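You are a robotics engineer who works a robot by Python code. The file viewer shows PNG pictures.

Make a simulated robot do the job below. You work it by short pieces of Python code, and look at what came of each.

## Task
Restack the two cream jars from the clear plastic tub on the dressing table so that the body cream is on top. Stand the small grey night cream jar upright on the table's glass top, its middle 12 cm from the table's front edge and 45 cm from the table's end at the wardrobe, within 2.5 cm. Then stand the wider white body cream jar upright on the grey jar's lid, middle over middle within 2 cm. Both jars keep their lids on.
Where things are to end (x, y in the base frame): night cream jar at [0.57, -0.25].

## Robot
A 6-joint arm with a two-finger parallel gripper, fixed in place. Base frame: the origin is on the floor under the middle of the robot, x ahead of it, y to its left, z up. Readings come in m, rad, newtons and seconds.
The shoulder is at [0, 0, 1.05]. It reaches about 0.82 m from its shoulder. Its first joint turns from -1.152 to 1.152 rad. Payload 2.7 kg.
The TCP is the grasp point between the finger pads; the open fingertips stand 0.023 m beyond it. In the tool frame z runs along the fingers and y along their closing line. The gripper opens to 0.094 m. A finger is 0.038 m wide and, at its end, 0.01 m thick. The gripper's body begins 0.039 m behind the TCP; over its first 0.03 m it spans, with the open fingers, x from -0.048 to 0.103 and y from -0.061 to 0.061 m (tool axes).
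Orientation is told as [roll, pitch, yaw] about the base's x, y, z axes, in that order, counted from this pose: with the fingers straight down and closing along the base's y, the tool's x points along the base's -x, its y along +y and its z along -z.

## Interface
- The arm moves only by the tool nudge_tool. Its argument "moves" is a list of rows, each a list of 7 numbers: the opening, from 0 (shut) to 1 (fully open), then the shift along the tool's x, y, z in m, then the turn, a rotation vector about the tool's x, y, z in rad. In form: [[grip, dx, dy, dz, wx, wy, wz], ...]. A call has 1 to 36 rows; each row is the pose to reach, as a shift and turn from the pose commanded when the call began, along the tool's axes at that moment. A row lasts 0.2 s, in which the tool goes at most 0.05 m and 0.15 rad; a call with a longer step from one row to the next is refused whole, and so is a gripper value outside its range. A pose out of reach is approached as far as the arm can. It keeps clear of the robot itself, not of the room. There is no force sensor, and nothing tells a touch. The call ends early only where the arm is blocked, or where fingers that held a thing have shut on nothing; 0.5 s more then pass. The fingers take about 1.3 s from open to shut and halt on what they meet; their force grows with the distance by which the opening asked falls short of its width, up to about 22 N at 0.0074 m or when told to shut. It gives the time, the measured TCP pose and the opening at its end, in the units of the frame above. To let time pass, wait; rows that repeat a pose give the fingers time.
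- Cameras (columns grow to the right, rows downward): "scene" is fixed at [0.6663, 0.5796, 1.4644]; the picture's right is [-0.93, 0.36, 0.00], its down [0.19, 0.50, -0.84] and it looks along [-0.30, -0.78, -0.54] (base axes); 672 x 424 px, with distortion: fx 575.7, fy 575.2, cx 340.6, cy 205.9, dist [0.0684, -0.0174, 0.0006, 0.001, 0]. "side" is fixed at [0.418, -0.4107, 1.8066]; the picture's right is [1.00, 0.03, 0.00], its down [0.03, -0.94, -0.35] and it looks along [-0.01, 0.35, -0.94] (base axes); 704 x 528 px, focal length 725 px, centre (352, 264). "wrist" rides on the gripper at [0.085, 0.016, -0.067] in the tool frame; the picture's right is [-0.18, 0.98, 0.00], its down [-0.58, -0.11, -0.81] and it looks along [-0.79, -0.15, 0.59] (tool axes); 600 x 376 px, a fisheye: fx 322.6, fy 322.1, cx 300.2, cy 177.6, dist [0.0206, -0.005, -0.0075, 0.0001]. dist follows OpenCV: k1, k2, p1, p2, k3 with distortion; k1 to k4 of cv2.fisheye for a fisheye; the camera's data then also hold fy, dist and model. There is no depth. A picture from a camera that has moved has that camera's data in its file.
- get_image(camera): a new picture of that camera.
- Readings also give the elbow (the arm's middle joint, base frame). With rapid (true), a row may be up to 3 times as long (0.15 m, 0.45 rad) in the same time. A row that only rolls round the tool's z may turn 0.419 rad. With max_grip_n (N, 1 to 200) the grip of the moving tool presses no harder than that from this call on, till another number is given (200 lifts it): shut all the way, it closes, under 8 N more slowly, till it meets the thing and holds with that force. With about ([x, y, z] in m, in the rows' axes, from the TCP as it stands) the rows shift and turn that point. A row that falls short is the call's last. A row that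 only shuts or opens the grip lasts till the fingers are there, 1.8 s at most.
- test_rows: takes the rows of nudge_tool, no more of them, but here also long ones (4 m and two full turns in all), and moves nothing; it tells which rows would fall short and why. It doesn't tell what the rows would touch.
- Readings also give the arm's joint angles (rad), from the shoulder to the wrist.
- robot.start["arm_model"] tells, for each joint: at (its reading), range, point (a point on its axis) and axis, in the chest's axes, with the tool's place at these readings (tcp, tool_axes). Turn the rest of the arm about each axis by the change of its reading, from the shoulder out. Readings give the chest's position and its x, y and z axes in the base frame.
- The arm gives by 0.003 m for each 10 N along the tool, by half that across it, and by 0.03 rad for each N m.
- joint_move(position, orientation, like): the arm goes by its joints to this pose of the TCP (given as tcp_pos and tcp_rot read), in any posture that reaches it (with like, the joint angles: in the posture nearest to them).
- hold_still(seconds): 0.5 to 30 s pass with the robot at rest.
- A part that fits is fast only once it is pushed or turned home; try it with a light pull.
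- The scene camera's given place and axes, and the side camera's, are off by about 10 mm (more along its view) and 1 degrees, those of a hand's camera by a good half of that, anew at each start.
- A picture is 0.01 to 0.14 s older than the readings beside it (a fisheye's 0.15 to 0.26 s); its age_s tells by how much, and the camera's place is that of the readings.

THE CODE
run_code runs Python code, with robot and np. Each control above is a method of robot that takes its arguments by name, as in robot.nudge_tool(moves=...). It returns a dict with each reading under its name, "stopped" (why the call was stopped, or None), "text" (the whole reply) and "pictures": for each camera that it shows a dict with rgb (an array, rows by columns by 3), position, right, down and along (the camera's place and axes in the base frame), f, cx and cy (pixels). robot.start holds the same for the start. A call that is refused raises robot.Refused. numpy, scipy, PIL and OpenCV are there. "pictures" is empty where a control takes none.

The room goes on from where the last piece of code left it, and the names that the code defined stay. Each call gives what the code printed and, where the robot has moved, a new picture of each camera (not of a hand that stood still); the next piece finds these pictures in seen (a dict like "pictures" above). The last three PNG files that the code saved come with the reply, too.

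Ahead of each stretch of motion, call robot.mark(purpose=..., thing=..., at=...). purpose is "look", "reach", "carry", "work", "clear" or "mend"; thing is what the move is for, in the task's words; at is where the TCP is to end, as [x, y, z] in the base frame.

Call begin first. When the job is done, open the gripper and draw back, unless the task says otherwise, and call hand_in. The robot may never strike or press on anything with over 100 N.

Request:
begin()

```text
The code runs in /workdir/runs/start0.
clock: 0.0
tcp_pos: [0.375, 0.1309, 1.1091]
tcp_rot: [0.001, 0.001, -0.001]
gripper_width: 0.0939
joint angles: [-0.459, 0.171, 0.0, 1.74, 0.0, 1.23, 0.459]
elbow: [0.0734, 0.0362, 1.3621]
chest position: [-0.0002, -0.0016, 1.0499]
chest axes: [[1.0, 0.0, 0.0], [0.0, 1.0, 0.0], [0.0, 0.0, 1.0]]
at 0 s; pictures: scene, wrist, side
```

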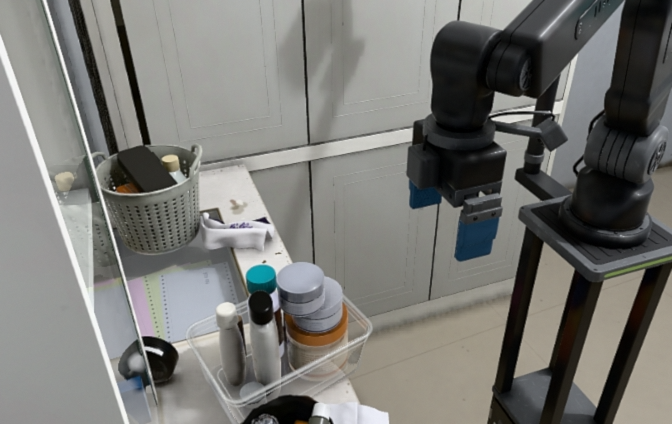

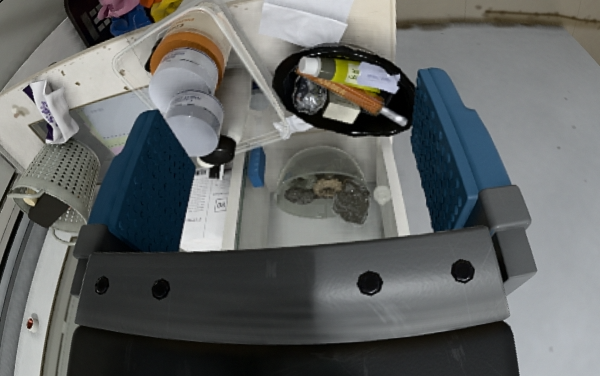

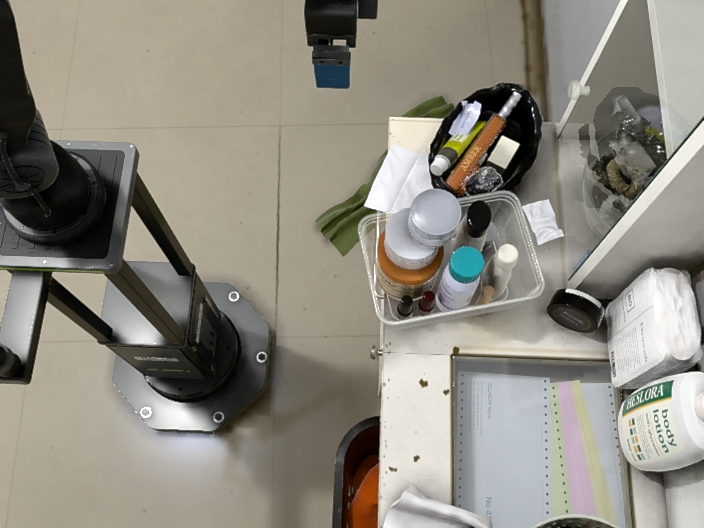

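```python
from PIL import Image
import cv2
s=robot.start
print(s.keys())
print(s['text'])
print(s['arm_model'])
P=s['pictures']
for k,p in P.items():
    print(k,{a:b for a,b in p.items() if a!='rgb'})
def crop(p,box,sc,name):
    im=Image.fromarray(p['rgb'] if isinstance(p,dict) else p).crop(box)
    im=im.resize((im.width*sc,im.height*sc),Image.BICUBIC); im.save(name)
crop(P['scene'],(180,240,390,424),5,'a.png')
crop(P['side'],(350,170,560,340),5,'b.png')
crop(P['wrist'],(100,0,320,190),5,'c.png')
```

```text
dict_keys(['stopped', 'text', 'clock', 'tcp_pos', 'tcp_rot', 'gripper_width', 'joint angles', 'elbow', 'chest position', 'chest axes', 'pictures', 'arm_model'])
clock: 0.0
tcp_pos: [0.375, 0.1309, 1.1091]
tcp_rot: [0.001, 0.001, -0.001]
gripper_width: 0.0939
joint angles: [-0.459, 0.171, 0.0, 1.74, 0.0, 1.23, 0.459]
elbow: [0.0734, 0.0362, 1.3621]
chest position: [-0.0002, -0.0016, 1.0499]
chest axes: [[1.0, 0.0, 0.0], [0.0, 1.0, 0.0], [0.0, 0.0, 1.0]]
{'at': [-0.45955, 0.17191, 0.0, 1.73957, 0.0, 1.23011, 0.45937], 'range': [[-1.11701, 1.11701], [-1.46608, 2.05949], [0.0, 0.0], [0.03491, 2.56563], [-2.86234, 2.86234], [-2.00713, 2.00713], [-3.00197, 3.00197]], 'point': [[0.0, 0.0, -0.117], [0.0, 0.0, 0.0], [0.0147, 0.0073, 0.0946], [0.074, 0.0366, 0.3105], [0.1689, 0.0836, 0.3028], [0.3743, 0.131, 0.2301], [0.3743, 0.131, 0.1651]], 'axis': [[0.0, 0.0, -1.0], [-0.4435, 0.8963, 0.0], [0.0, 0.0, 0.0], [-0.4435, 0.8963, 0.0], [0.8447, 0.4181, -0.3341], [-0.4436, 0.8962, 0.0], [0.0001, 0.0, -1.0]], 'slides': [False, False, False, False, False, False, False], 'tcp': [0.3743, 0.131, 0.0581], 'tool_axes': [[-1.0, -0.0001, -0.0001], [-0.0001, 1.0, 0.0], [0.0001, 0.0, -1.0]]}
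scene {'position': array([0.6663, 0.5796, 1.4644]), 'right': array([-0.933 ,  0.3598,  0.    ]), 'down': array([ 0.1946,  0.5047, -0.8411]), 'along': array([-0.3026, -0.7847, -0.541 ]), 'f': 575.7, 'cx': 340.6, 'cy': 205.9, 'fy': 575.2, 'dist': array([ 0.0684, -0.0174,  0.0006,  0.001 ,  0.    ]), 'model': 'radial', 'age_s': 0.104}
wrist {'position': array([0.2899, 0.1469, 1.176 ]), 'right': array([0.1838, 0.9829, 0.    ]), 'down': array([ 0.5825, -0.1089,  0.8054]), 'along': array([ 0.7918, -0.148 , -0.5926]), 'f': 322.6, 'cx': 300.2, 'cy': 177.6, 'fy': 322.1, 'dist': array([ 0.0206, -0.005 , -0.0075,  0.0001]), 'model': 'fisheye', 'age_s': 0.227}
side {'position': array([ 0.418 , -0.4107,  1.8066]), 'right': array([0.9996, 0.0269, 0.    ]), 'down': array([ 0.0252, -0.9352, -0.3531]), 'along': array([-0.0095,  0.353 , -0.9356]), 'f': 725.3, 'cx': 352.0, 'cy': 264.0, 'age_s': 0.098}
at 0 s; pictures: a.png, b.png, c.png
```

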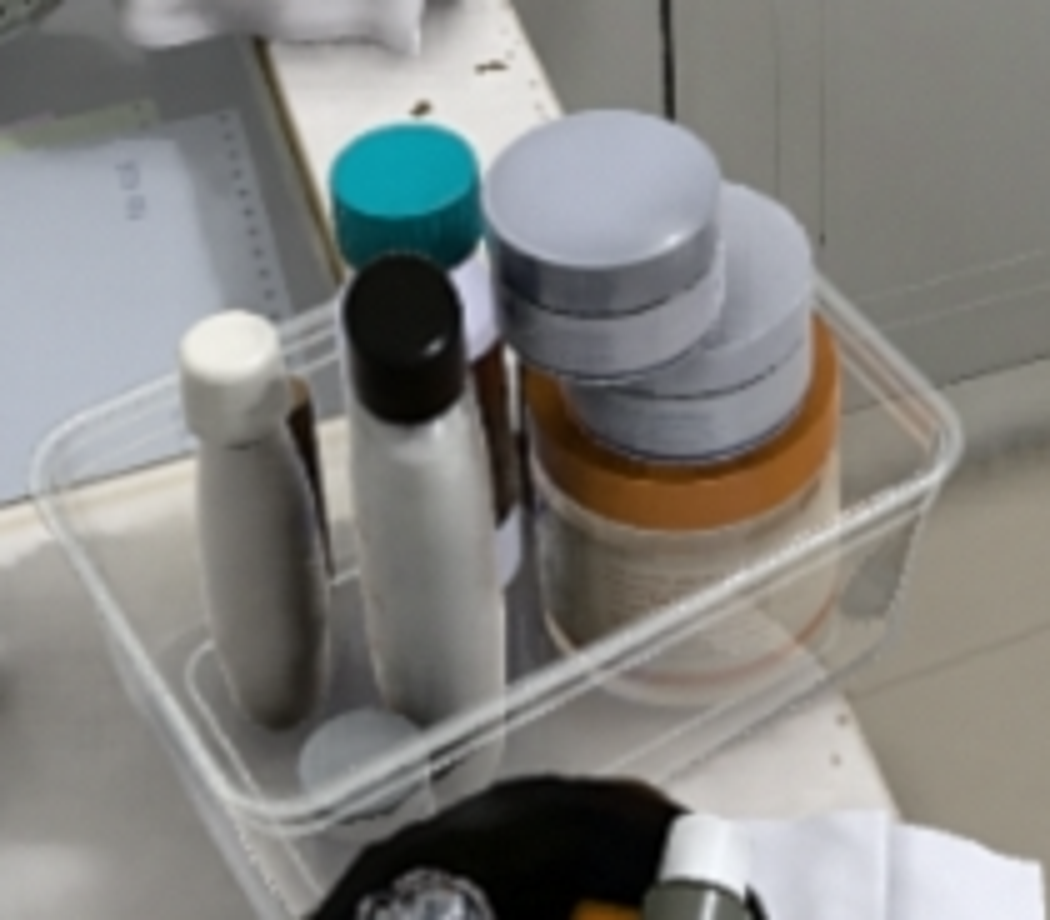

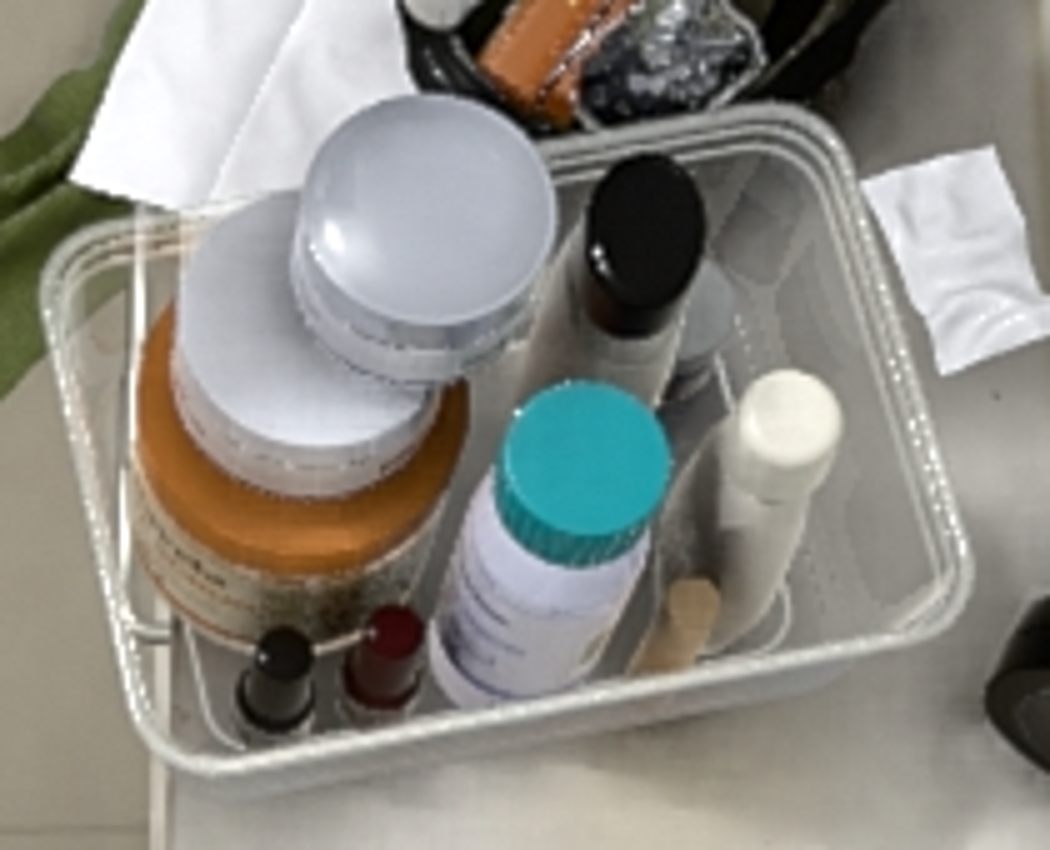

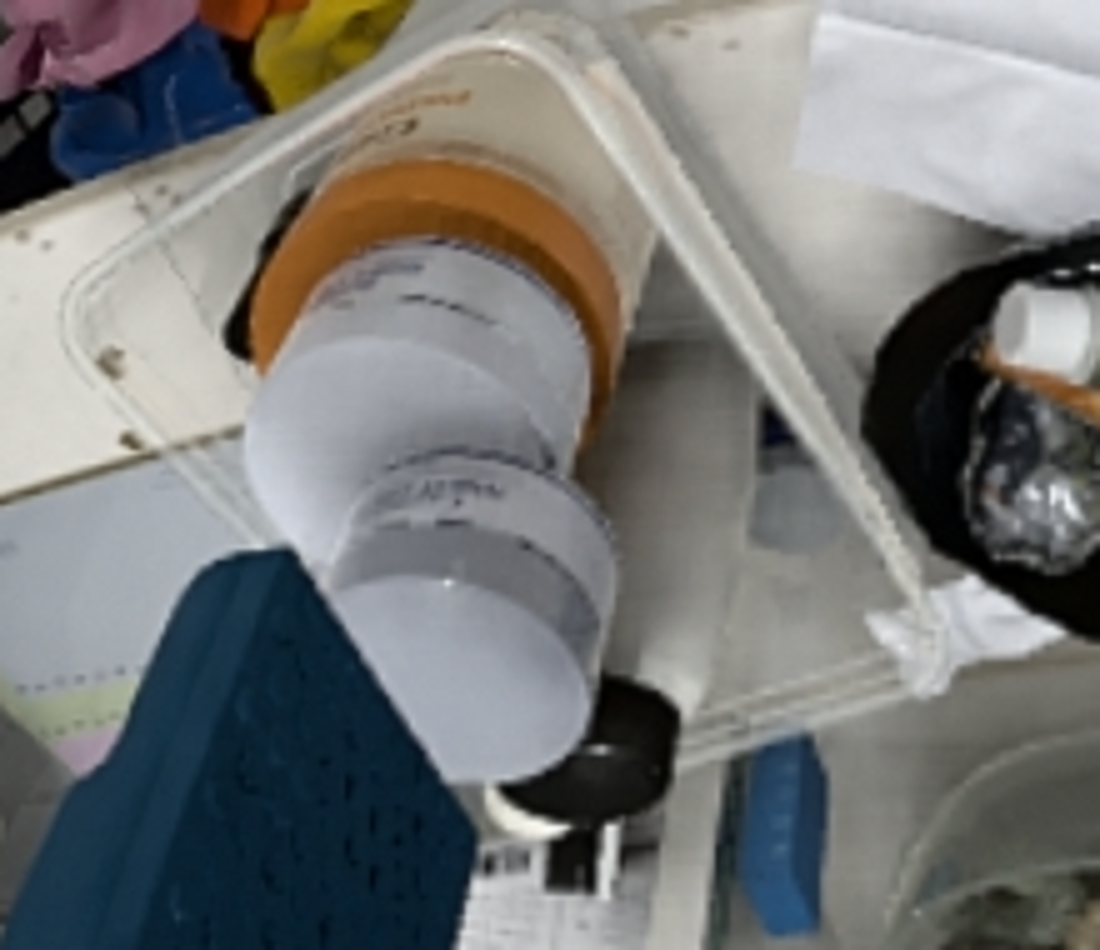

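```python
from scipy.optimize import least_squares
from scipy.spatial.transform import Rotation as Ro
def Rc(p): return np.array([p['right'],p['down'],p['along']],float)
def K(p): return np.array([[p['f'],0,p['cx']],[0,p.get('fy',p['f']),p['cy']],[0,0,1.]])
def proj(p,X):
    X=np.atleast_2d(X).astype(float)
    c=(X-p['position'])@Rc(p).T
    m=p.get('model')
    if m=='fisheye':
        r=np.hypot(c[:,0],c[:,1]); th=np.arctan2(r,c[:,2]); k=p['dist']
        td=th*(1+k[0]*th**2+k[1]*th**4+k[2]*th**6+k[3]*th**8)
        return np.c_[p['cx']+p['f']*td*c[:,0]/r,p['cy']+p['fy']*td*c[:,1]/r]
    d=np.array(p.get('dist',np.zeros(5)),float)
    return cv2.projectPoints(c,np.zeros(3),np.zeros(3),K(p),d)[0][:,0]
def ray(p,uv):
    uv=np.array(uv,float).reshape(-1,1,2)
    if p.get('model')=='fisheye': n=cv2.fisheye.undistortPoints(uv,K(p),np.array(p['dist'],float))[:,0]
    else: n=cv2.undistortPoints(uv,K(p),np.array(p.get('dist',np.zeros(5)),float))[:,0]
    d=np.c_[n,np.ones(len(n))]@Rc(p)
    return d/np.linalg.norm(d,axis=1,keepdims=True)
def onz(p,uv,z):
    d=ray(p,uv); return p['position']+d*((z-p['position'][2])/d[:,2:3])
def tri(*a):
    A=np.zeros((3,3));b=np.zeros(3)
    for p,uv in a:
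        d=ray(p,uv)[0];M=np.eye(3)-np.outer(d,d);A+=M;b+=M@p['position']
    X=np.linalg.solve(A,b)
    return X.round(4),[ (proj(p,X)[0]-uv).round(1) for p,uv in a]
sc,sd,wr=P['scene'],P['side'],P['wrist']
A=lambda x,y:np.array([180+x/5-.5,240+y/5-.5])
B=lambda x,y:np.array([350+x/5-.5,170+y/5-.5])
C=lambda x,y:np.array([100+x/5-.5,0+y/5-.5])
print('grey top',tri((sc,A(603,189)),(sd,B(428,208))), tri((sc,A(603,189)),(sd,B(428,208)),(wr,C(455,680))))
print('teal',tri((sc,A(405,171)),(sd,B(586,461))))
print('black',tri((sc,A(402,303)),(sd,B(648,225))))
print('whitecap',tri((sc,A(230,342)),(sd,B(789,418))))
print('white top',tri((sc,A(682,283)),(sd,B(308,317)),(wr,C(400,470))))
crop(sc,(80,130,330,340),5,'a.png')
crop(sd,(350,320,704,528),4,'b.png')
crop(wr,(0,0,420,260),3,'c.png')
```

```text
grey top (array([ 0.5065, -0.0117,  0.9557]), [array([-6.1,  0.5]), array([-6.2, -1.7])]) (array([ 0.5046, -0.0115,  0.9506]), [array([-4.6,  3.2]), array([-8.1, -0.2]), array([-0.3,  5.1])])
teal (array([ 0.549 , -0.0709,  0.9297]), [array([-6. ,  0.3]), array([-6.5, -1.5])])
black (array([ 0.5657, -0.0072,  0.938 ]), [array([-6.6,  0.3]), array([-6.6, -1.4])])
whitecap (array([ 0.6075, -0.0474,  0.9037]), [array([-6.3,  0.1]), array([-6.5, -1.2])])
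white top (array([ 0.4787, -0.0229,  0.9033]), [array([-4.2,  0.7]), array([-6.5, -0. ]), array([1.9, 2.3])])
at 0 s; pictures: a.png, b.png, c.png
```

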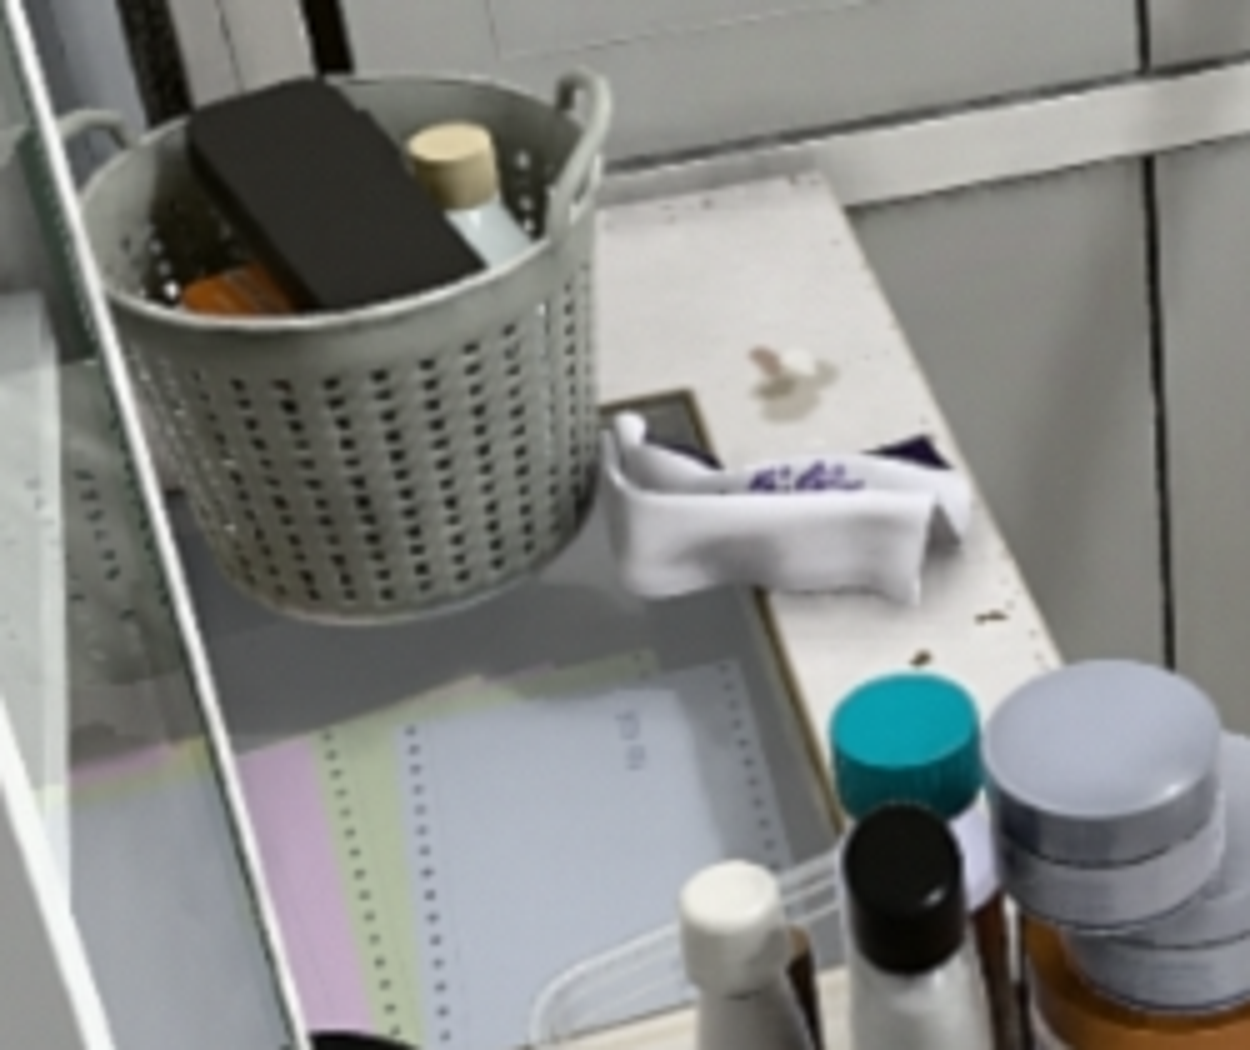

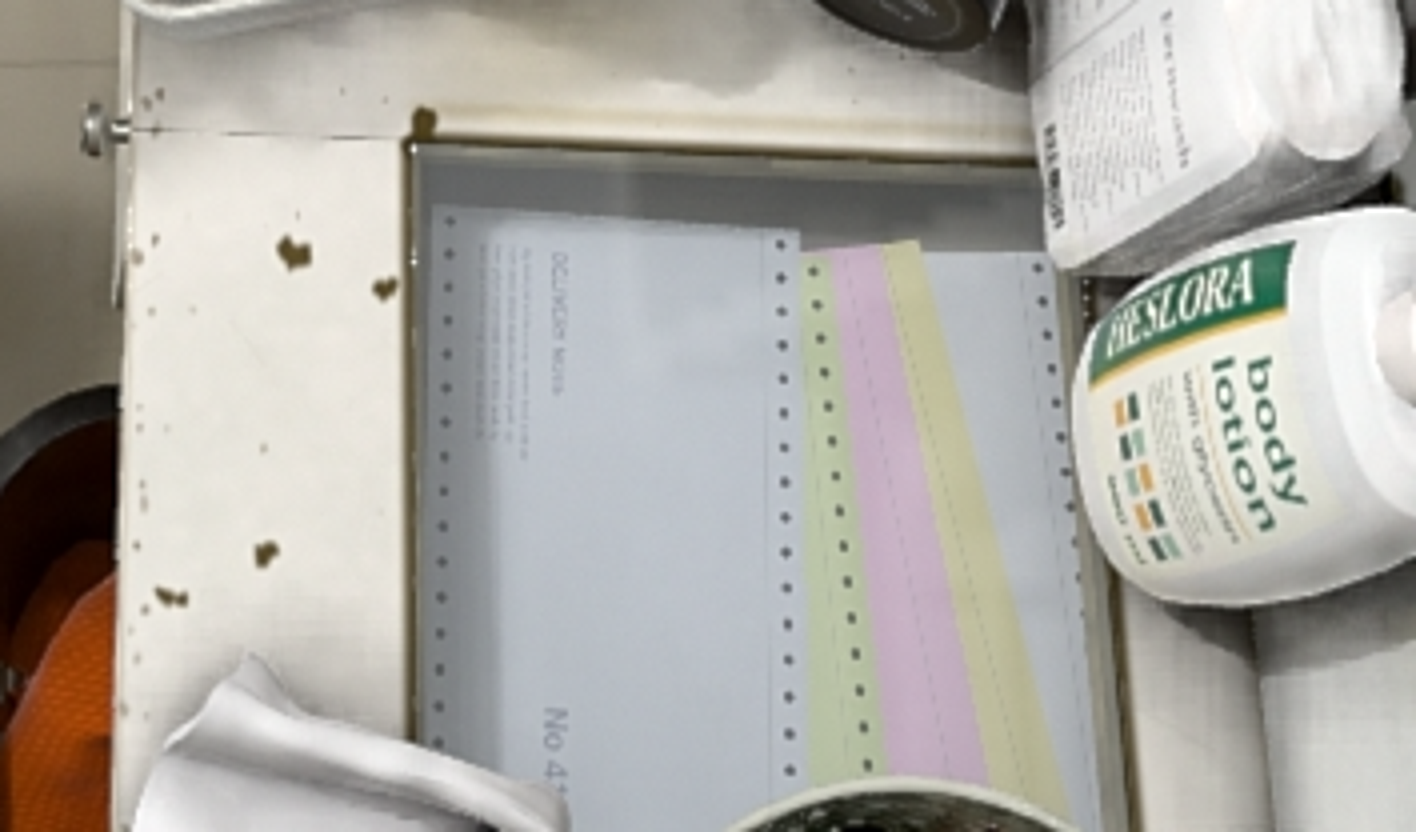

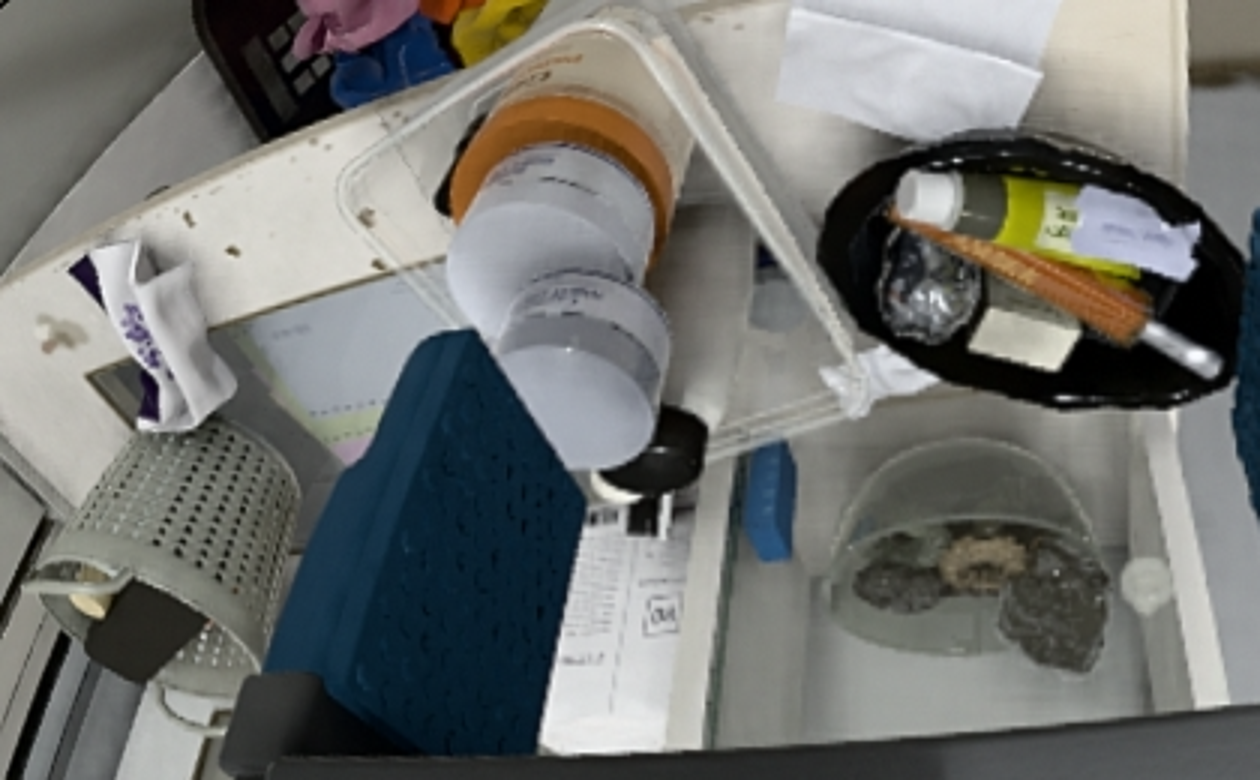

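```python
crop(sc,(395,130,525,275),7,'a.png')
crop(sd,(290,0,390,100),9,'b.png')
crop(sd,(0,120,290,450),3,'c.png')
tcp=np.array(s['tcp_pos'])
for sy in(-1,1):
  for dy in (.047,.057):
    for sx in (-1,1):
        X=tcp+[sx*.019,sy*dy,-.023]
        print(sy,dy,sx,((proj(sc,X)[0]+.5-[395,130])*7).round(),((proj(sd,X)[0]+.5-[290,0])*9).round(),proj(wr,X)[0].round(1))
```

```text
-1 0.047 -1 [276. 580.] [188. 769.] [169.9 106.9]
-1 0.047 1 [ 75. 624.] [480. 775.] [207.5 167. ]
-1 0.057 -1 [247. 550.] [185. 834.] [148.8 111.8]
-1 0.057 1 [ 48. 594.] [478. 841.] [188.7 169.5]
1 0.047 -1 [579. 898.] [221. 179.] [424.9  68.7]
1 0.047 1 [358. 954.] [502. 185.] [416.7 142.1]
1 0.057 -1 [616. 937.] [225. 119.] [451.7  66.9]
1 0.057 1 [393. 994.] [504. 125.] [438.8 139.8]
at 0 s; pictures: a.png, b.png, c.png
```

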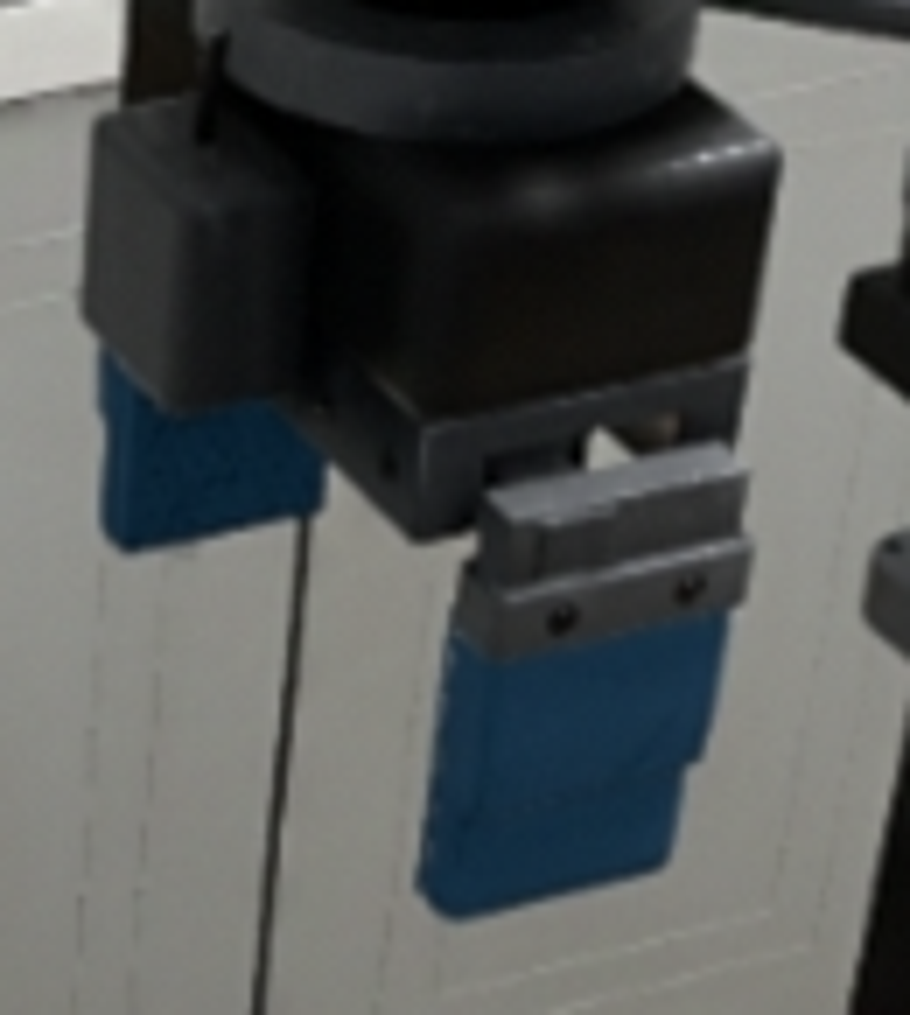

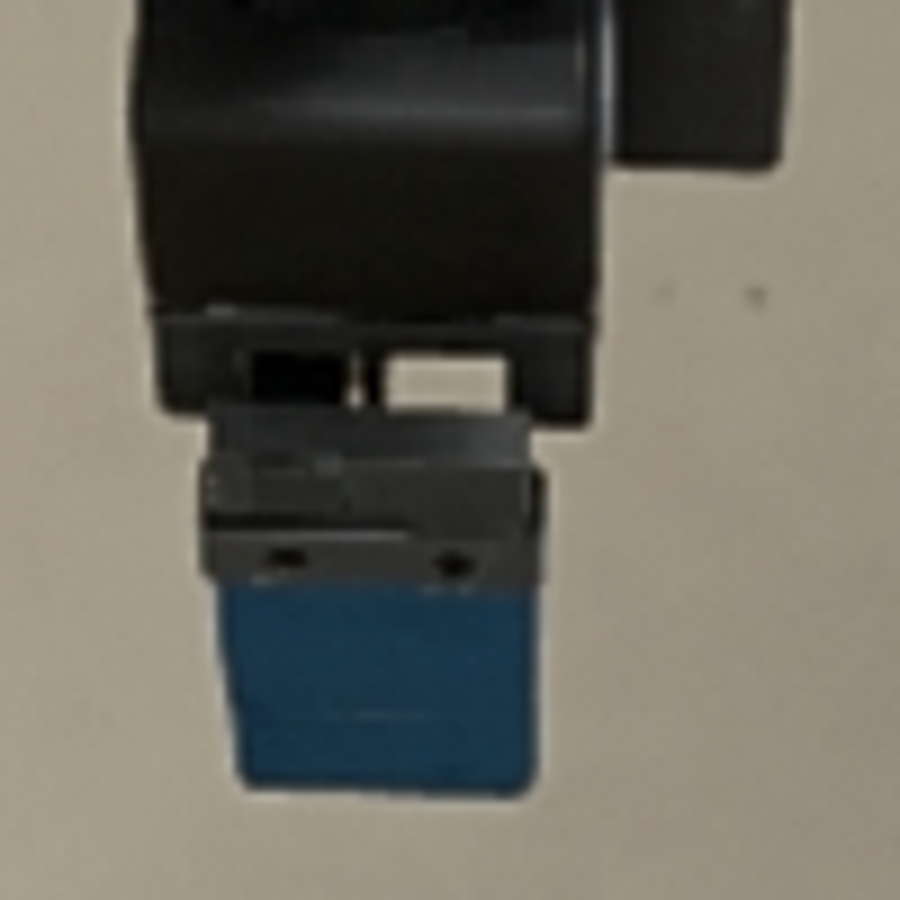

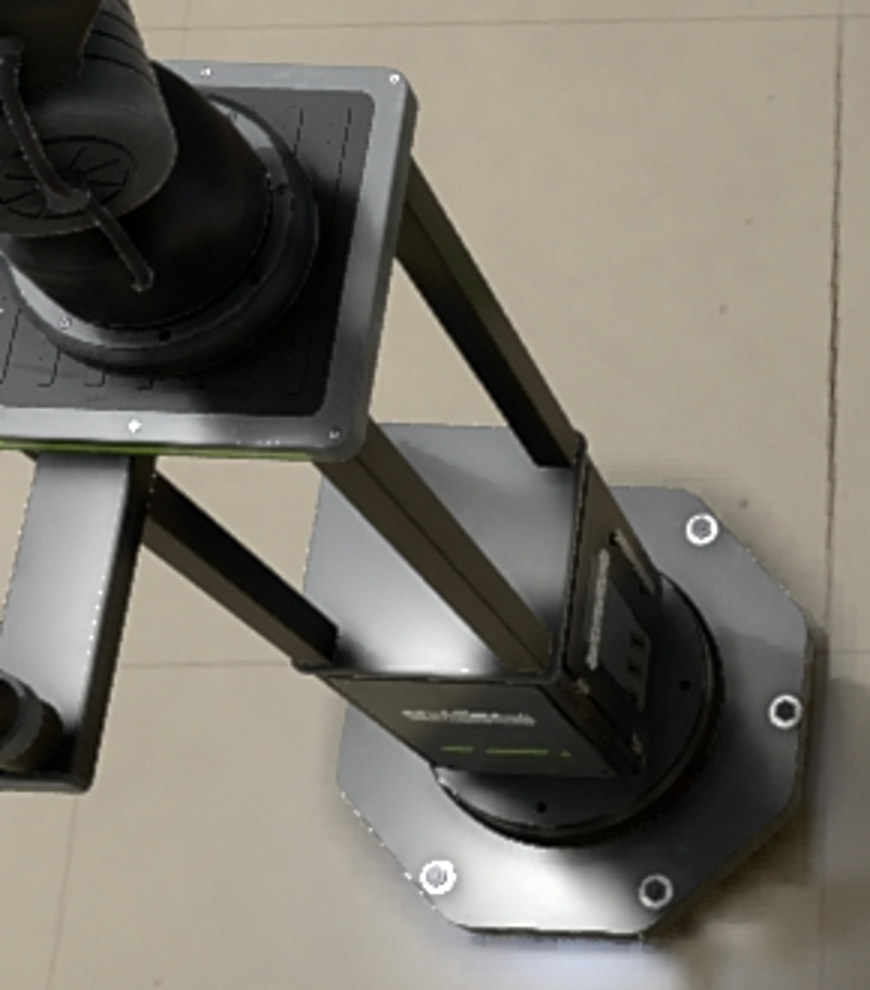

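```python
crop(wr,(390,50,540,250),5,'a.png')
crop(wr,(70,90,220,270),5,'b.png')
crop(sc,(500,170,672,300),6,'c.png')
```

```text
at 0 s; pictures: a.png, b.png, c.png
```

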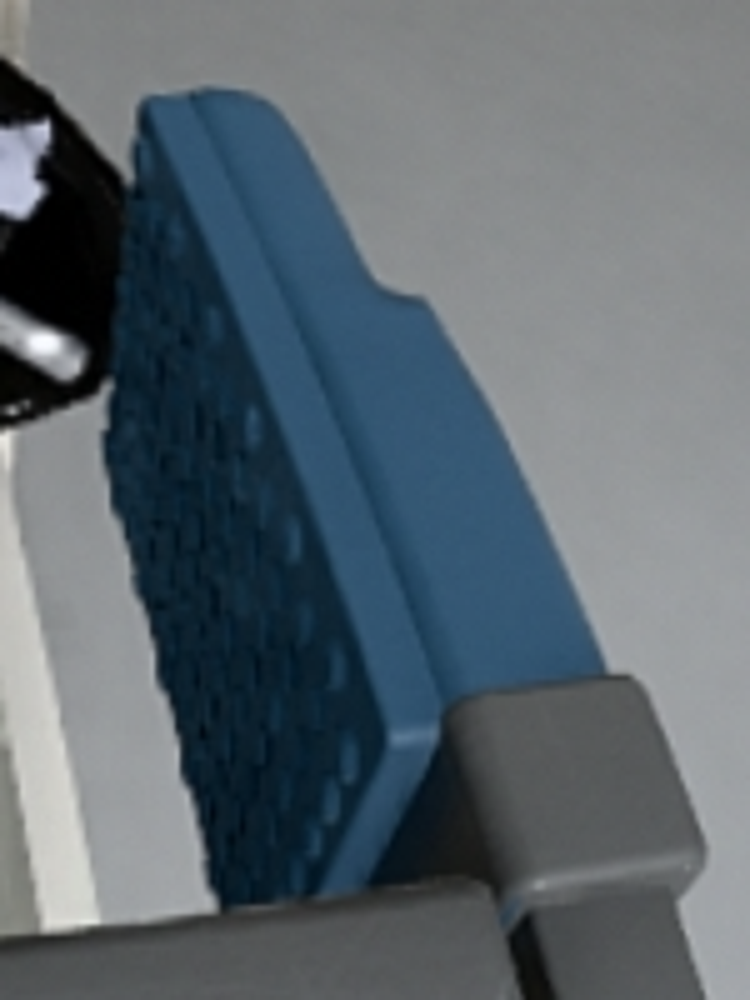

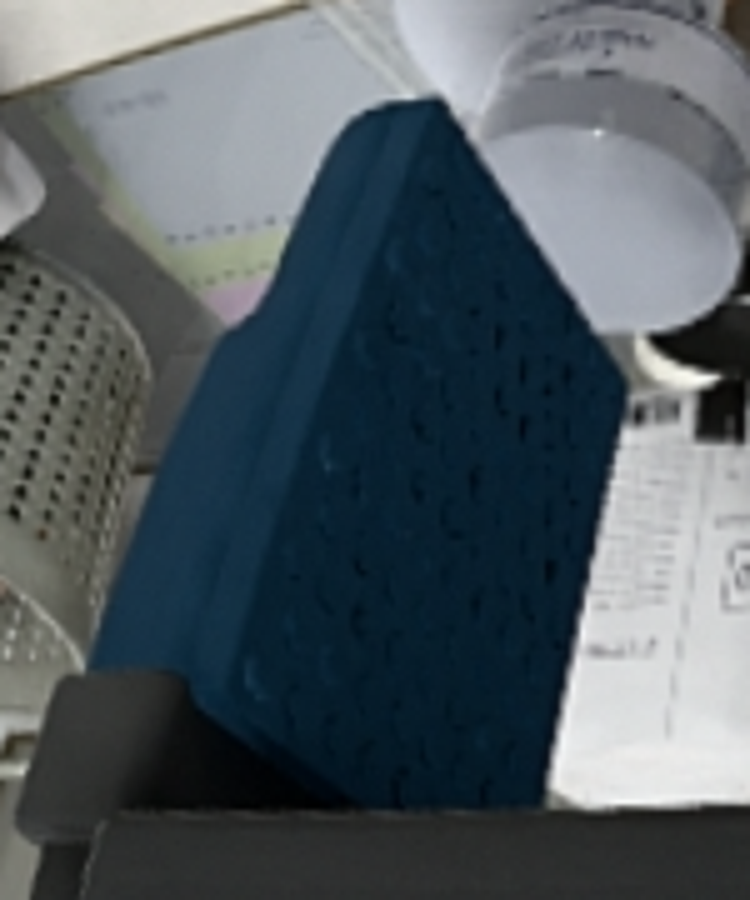

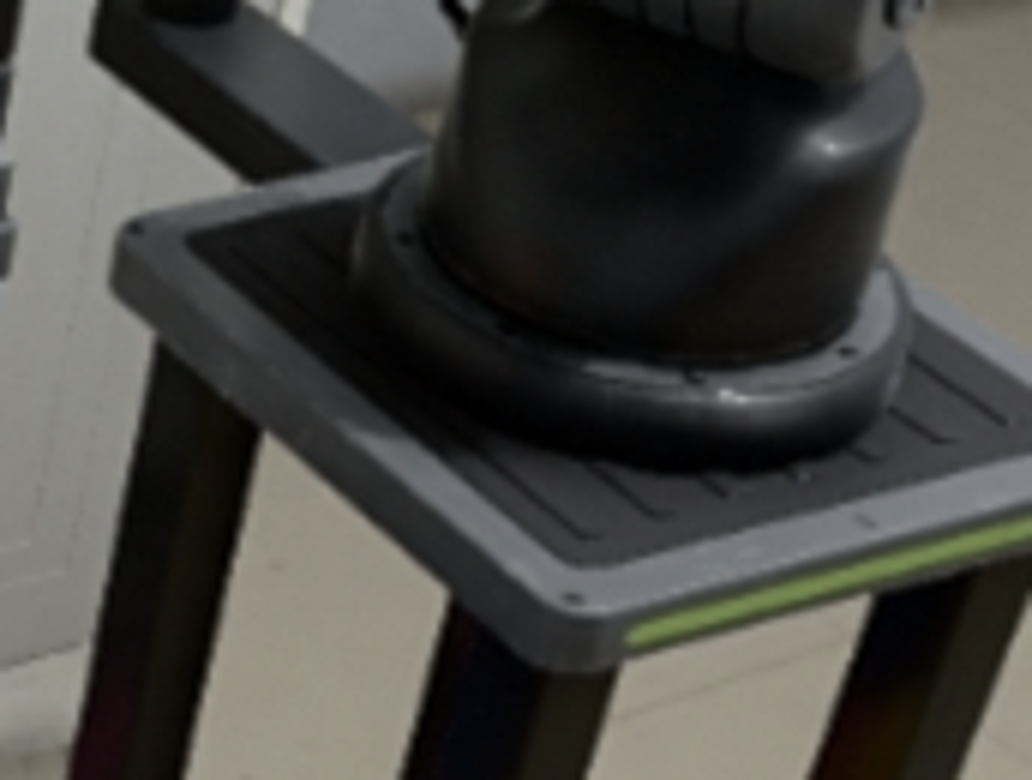

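```python
def U(off,k): return lambda x,y:np.array([off[0]+x/k-.5,off[1]+y/k-.5])
R0=np.diag([-1.,1,-1])
def Rtool(rot): return Ro.from_euler('xyz',rot).as_matrix()@R0
def corr(p,d):
    q=dict(p); R=Rc(p); q['position']=p['position']+d[:3]@R
    R2=Ro.from_rotvec(d[3:]).as_matrix()@R
    q['right'],q['down'],q['along']=R2; return q
imgs={'sc':('scene',sc),'sd':('side',sd),'w0':('wrist',wr)}
f_sc=U((395,130),7); f_sd=U((290,0),9); wa=U((390,50),5); wb=U((70,90),5); w3=U((0,0),3)
t_sd=U((350,320),4); t_sc=U((80,130),5); b_sd=U((0,120),3); b_sc=U((500,170),6)
F=lambda sx,y:tcp+[sx*.019,y,-.023]
known=[('sc',F(-1,-.047),f_sc(322,514),1),('sc',F(1,-.047),f_sc(125,556),1),('sc',F(-1,.057),f_sc(665,868),1),('sc',F(1,.057),f_sc(448,925),1),('sc',F(1,.047),f_sc(413,888),1),
('sd',F(-1,-.056),f_sd(242,792),1),('sd',F(1,-.056),f_sd(534,800),1),
('w0',F(-1,.047),wa(138,95),2),('w0',F(1,.047),wa(100,460),2),('w0',F(-1,-.047),wb(442,92),2),('w0',F(1,-.047),wb(631,385),2)]
pts={'spot1':[('sd',t_sd(265,553)),('sc',t_sc(920,657)),('w0',w3(233,251))],
'spot2':[('sd',t_sd(171,597)),('sc',t_sc(991,615)),('w0',w3(189,218))],
'spot3':[('sd',t_sd(294,252)),('w0',C(110,362))],
'spot4':[('sd',t_sd(385,289)),('w0',C(131,439))],
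'spotglass':[('sc',t_sc(692,391)),('w0',w3(86,375))],
'grey':[('sc',A(603,189)),('sd',B(428,208))],
'teal':[('sc',A(405,171)),('sd',B(586,461))],
'black':[('sc',A(402,303)),('sd',B(648,225))],
'wcap':[('sc',A(230,342)),('sd',B(789,418))]}
def BA():
    names=list(pts)
    X0=np.concatenate([tri(*[(imgs[i][1],uv) for i,uv in pts[n]])[0] for n in names])
    def res(v,verb=False):
        D={'scene':v[:6],'side':v[6:12],'wrist':v[12:18]}
        cam={i:corr(p,D[k]) for i,(k,p) in imgs.items()}
        a,b,h,zt,rb,ph,zb=v[18:25]
        r=[v[:6]/[.007,.007,.012,.012,.012,.012],v[6:12]/[.007,.007,.012,.012,.012,.012],v[12:18]/[.004,.004,.006,.007,.007,.007]]
        L=['psc','psd','pw']
        ex=[('sd',[a,b,h],b_sd(394,78),.7),('sd',[a,-b,h],b_sd(334,434),.7),('sd',[0,b,h],b_sd(206,72),.7),('sd',[0,-b,h],b_sd(134,426),.7),
            ('sc',[a,-b,h],b_sc(135,229),.7),('sc',[a,b,h],b_sc(573,598),.7),('sc',[0,b,h],b_sc(866,519),.7)]
        for j,uv in enumerate([(701,528),(786,710),(655,890),(437,877)]):
            t=ph-j*np.pi/3; ex.append(('sd',[rb*np.cos(t),rb*np.sin(t),zb],b_sd(*uv),1))
        r.append(np.array([(zb-.02)/.01]));L.append('zb')
        for i,X,uv,sg in known+ex:
            r.append((proj(cam[i],X)[0]-uv)/sg);L.append(i+str(np.round(X,3)))
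        for j,n in enumerate(names):
            X=v[25+3*j:28+3*j]
            for i,uv in pts[n]: r.append((proj(cam[i],X)[0]-uv)/.6);L.append(n+i+str(X.round(4)))
            if n.startswith('spot'): r.append(np.array([(X[2]-zt)/.0005]));L.append('z')
        if verb:
            for l,x in zip(L,r): print(l,x.round(1))
        return np.concatenate(r)
    o=least_squares(res,np.r_[np.zeros(18),.09,.09,.87,.76,.18,np.pi/3,.02,X0],loss='soft_l1',f_scale=2,x_scale=.01)
    res(o.x,True); print(o.x[:25].round(4))
    print('sd',np.sqrt(np.diag(np.linalg.inv(o.jac.T@o.jac))).round(4)[18:])
    v=o.x
    return {'scene':v[:6],'side':v[6:12],'wrist':v[12:18]}
D=BA()
```

```text
psc [ 0.   0.4  0.   1.   1.1 -0.2]
psd [-0.5 -0.4  0.5  0.6  0.2  1. ]
pw [ 0.9 -0.4  0.4  1.2 -0.8  0.3]
zb [0.8]
sc[0.356 0.084 1.086] [ 0.7 -0.1]
sc[0.394 0.084 1.086] [-0.   0.4]
sc[0.356 0.188 1.086] [ 0.6 -0. ]
sc[0.394 0.188 1.086] [-0.5  0. ]
sc[0.394 0.178 1.086] [-0.5 -0.3]
sd[0.356 0.075 1.086] [-0.2 -0.3]
sd[0.394 0.075 1.086] [ 0.2 -0. ]
w0[0.356 0.178 1.086] [-0.2 -0.5]
w0[0.394 0.178 1.086] [-0.   0.4]
w0[0.356 0.084 1.086] [-0.2 -0.5]
w0[0.394 0.084 1.086] [0.7 0.4]
sd[0.088 0.088 0.909] [-0.3  0.1]
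sd[ 0.088 -0.088  0.909] [ 0.4 -0.1]
sd[0.    0.088 0.909] [-0.4 -0.3]
sd[ 0.    -0.088  0.909] [0.3 0.1]
sc[ 0.088 -0.088  0.909] [ 0.1 -0.3]
sc[0.088 0.088 0.909] [0.1 0.2]
sc[0.    0.088 0.909] [-0.4  0.1]
sd[0.092 0.151 0.028] [0.1 0.1]
sd[ 0.177 -0.004  0.028] [-0.1  0.2]
sd[ 0.085 -0.156  0.028] [0.3 0.2]
sd[-0.092 -0.151  0.028] [ 0.2 -0.1]
spot1sd[ 0.5031 -0.3037  0.7494] [0.2 0.1]
spot1sc[ 0.5031 -0.3037  0.7494] [0.3 0.2]
spot1w0[ 0.5031 -0.3037  0.7494] [-0.1 -0.1]
z [0.1]
spot2sd[ 0.4701 -0.3198  0.7493] [ 0.  -0.2]
spot2sc[ 0.4701 -0.3198  0.7493] [0.1 0.1]
spot2w0[ 0.4701 -0.3198  0.7493] [-0.4  0.3]
z [-0.1]
spot3sd[ 0.5123 -0.197   0.7494] [-0.3  0.3]
spot3w0[ 0.5123 -0.197   0.7494] [0.5 0.1]
z [0.1]
spot4sd[ 0.5453 -0.2088  0.7493] [-0.3 -0. ]
spot4w0[ 0.5453 -0.2088  0.7493] [0.1 0.5]
z [-0.1]
spotglasssc[ 0.5521 -0.5265  0.7494] [-0.3 -0.1]
spotglassw0[ 0.5521 -0.5265  0.7494] [ 0.  -0.5]
z [0.1]
greysc[ 0.5092 -0.0106  0.9425] [ 0.2 -0. ]
greysd[ 0.5092 -0.0106  0.9425] [0.2 0.1]
tealsc[ 0.553  -0.0692  0.9164] [-0.1  0. ]
tealsd[ 0.553  -0.0692  0.9164] [-0. -0.]
blacksc[ 0.569  -0.0051  0.9252] [-0.2  0. ]
blacksd[ 0.569  -0.0051  0.9252] [-0.2 -0. ]
wcapsc[ 0.6119 -0.0448  0.8907] [-0. -0.]
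wcapsd[ 0.6119 -0.0448  0.8907] [-0. -0.]
[ 2.0000e-04  3.1000e-03  0.0000e+00  1.1400e-02  1.2600e-02 -2.7000e-03
 -3.4000e-03 -3.1000e-03  6.6000e-03  6.6000e-03  2.0000e-03  1.2300e-02
  3.5000e-03 -1.4000e-03  2.3000e-03  8.2000e-03 -5.3000e-03  1.8000e-03
  8.8000e-02  8.8300e-02  9.0860e-01  7.4930e-01  1.7730e-01  1.0243e+00
  2.8300e-02]
sd [0.0007 0.0005 0.0021 0.0029 0.0016 0.0085 0.0095 0.0016 0.0017 0.0029
 0.0016 0.0017 0.0029 0.0015 0.0015 0.0029 0.0016 0.0016 0.0029 0.0022
 0.0035 0.003  0.0011 0.0011 0.0015 0.0013 0.0013 0.0018 0.0012 0.0012
 0.0016 0.0014 0.0014 0.0019]
at 0 s; pictures: none, as the robot has not moved
```

```python
from PIL import ImageDraw
def cams(P): return {k:corr(p,D[k]) for k,p in P.items()}
c0=cams(P); SC,SD,WR=c0['scene'],c0['side'],c0['wrist']
def circ(c,r,n=90):
    t=np.linspace(0,2*np.pi,n); return np.c_[c[0]+r*np.cos(t),c[1]+r*np.sin(t),np.full(n,c[2])]
def fitc(obs,x0):
    def res(v):
        return np.concatenate([np.linalg.norm(onz(p,uv,v[2])[:,:2]-v[:2],axis=1)-v[3] for p,uv in obs])
    o=least_squares(res,x0); return o.x.round(4),np.abs(o.fun).max().round(4)
m=lambda f,l:np.array([f(*a) for a in l])
print('grey top',fitc([(SC,m(A,[(486,195),(603,110),(720,180),(603,268),(530,255),(690,240)])),(SD,m(B,[(300,210),(428,94),(556,208),(428,323)])),(WR,m(C,[(420,576),(590,690),(490,782),(530,610)]))],[.51,-.01,.94,.03]))
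print('white top',fitc([(SC,m(A,[(811,270),(770,200),(735,184),(780,330),(720,358)])),(SD,m(B,[(176,320),(215,228),(290,193),(305,446),(215,410),(390,415)])),(WR,m(C,[(246,440),(290,360),(380,338),(480,372),(540,435),(275,520)]))],[.48,-.02,.9,.035]))
print('white bottom',fitc([(SC,m(A,[(690,465),(600,440),(780,430)])),(SD,m(B,[(310,498),(220,465),(400,465)])),(WR,m(C,[(430,236),(330,270),(540,275),(588,360)]))],[.48,-.02,.86,.035]))
print('orange top',fitc([(SC,m(A,[(690,484),(580,450),(800,440),(838,360)])),(SD,m(B,[(140,400),(300,548),(468,400)])),(WR,m(C,[(420,198),(320,235),(550,250)]))],[.48,-.02,.86,.045]))
print('edge',onz(SD,m(t_sd,[(133,130),(113,830)]),.75),onz(SC,m(t_sc,[(1060,660),(820,172),(610,204)]),.75))
print('glass',onz(SD,m(t_sd,[(413,148),(413,730),(1030,165),(1130,800)]),.75))
def over(p,box,k,name,curves):
    im=Image.fromarray(p['rgb']).crop(box); im=im.resize((im.width*k,im.height*k),Image.BICUBIC); d=ImageDraw.Draw(im)
    for c,col in curves:
        uv=(proj(p,c)+.5-box[:2])*k
        for u in uv: d.ellipse([u[0]-1,u[1]-1,u[0]+1,u[1]+1],fill=col)
    im.save(name)
cv=[(circ([.57,-.25,.75],.031),'red')]
over(SD,(350,0,704,528),2,'b.png',cv)
over(SC,(0,0,400,424),2,'a.png',cv)
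```

```text
grey top (array([ 0.5092, -0.0108,  0.9433,  0.0328]), np.float64(0.0007))
white top (array([ 0.4833, -0.0227,  0.8965,  0.0373]), np.float64(0.0032))
white bottom (array([ 0.4842, -0.023 ,  0.8531,  0.0364]), np.float64(0.0007))
orange top (array([ 0.4838, -0.0265,  0.8523,  0.046 ]), np.float64(0.0023))
edge [[ 0.45268602 -0.15374096  0.75      ]
 [ 0.45183654 -0.39736716  0.75      ]] [[ 0.45278091 -0.28130539  0.75      ]
 [ 0.45444648 -0.70194406  0.75      ]
 [ 0.55852613 -0.70775022  0.75      ]]
glass [[ 0.55614226 -0.15641272  0.75      ]
 [ 0.55430876 -0.36091774  0.75      ]
 [ 0.78339568 -0.15376445  0.75      ]
 [ 0.79934123 -0.37408613  0.75      ]]
at 0 s; pictures: b.png, a.png
```

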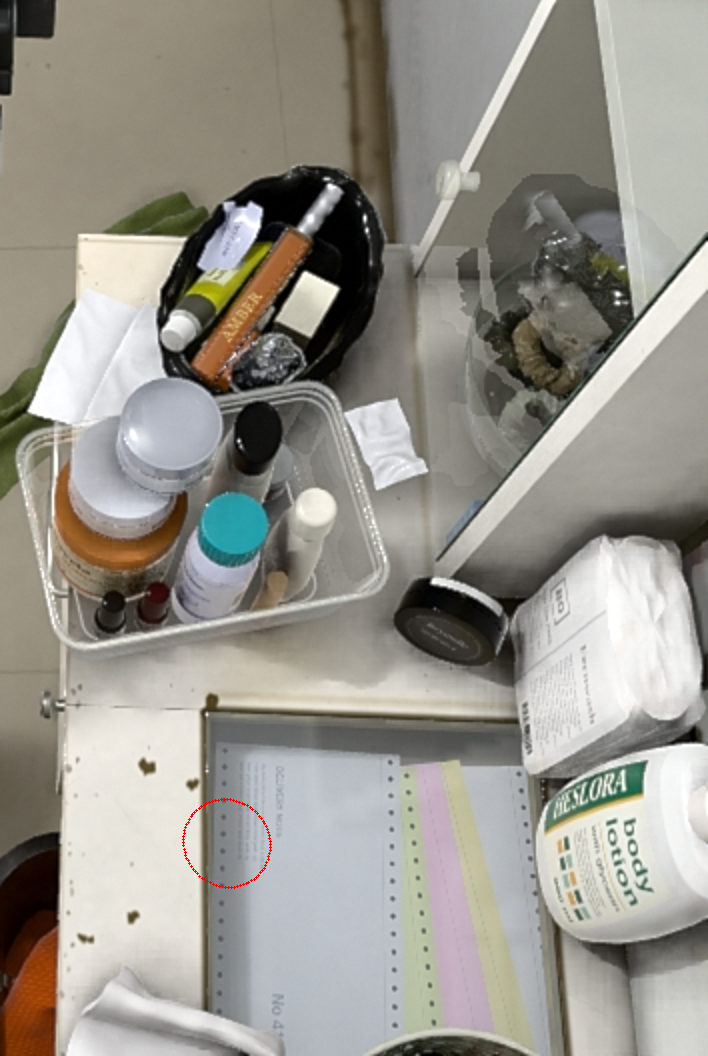

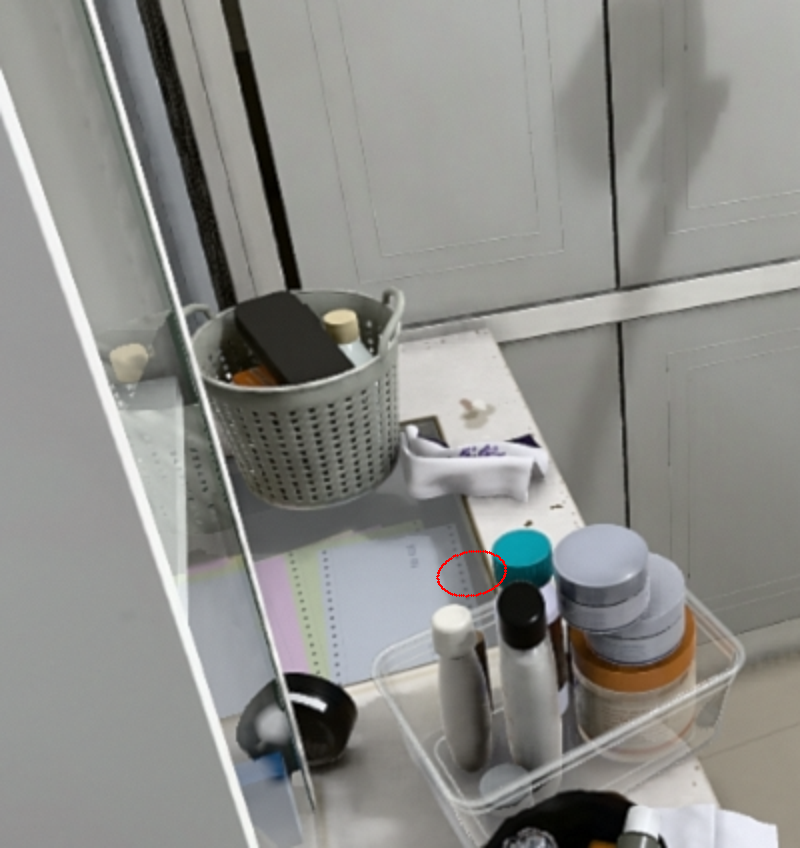

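```python
G=np.array([.5092,-.0108]);W=np.array([.484,-.023])
cv=[(circ([*G,.943],.0328,50),'red'),(circ([*G,.922],.0328,50),'yellow'),(circ([*G,.897],.0328,50),'red'),(circ([*W,.897],.0365,50),'lime'),(circ([*W,.853],.0365,50),'lime')]
over(SC,(260,250,360,350),10,'a.png',cv)
over(SD,(370,180,470,280),10,'b.png',cv)
over(WR,(135,30,245,165),8,'c.png',cv)
print(tri((SC,A(945,455)),(SD,B(60,250)),(WR,C(520,35))))
print(tri((SD,B(170,762)),(WR,C(68,310))))
print(tri((SC,A(40,460)),(SD,B(955,600))))
```

```text
(array([0.4152, 0.0198, 0.8351]), [array([ 1.8, -0.1]), array([0.8, 0.9]), array([0.5, 1. ])])
(array([ 0.4492, -0.1314,  0.8334]), [array([-0.3,  0.1]), array([0.2, 0.2])])
(array([ 0.6685, -0.076 ,  0.8356]), [array([0. , 0.1]), array([-0., -0.])])
at 0 s; pictures: a.png, b.png, c.png
```

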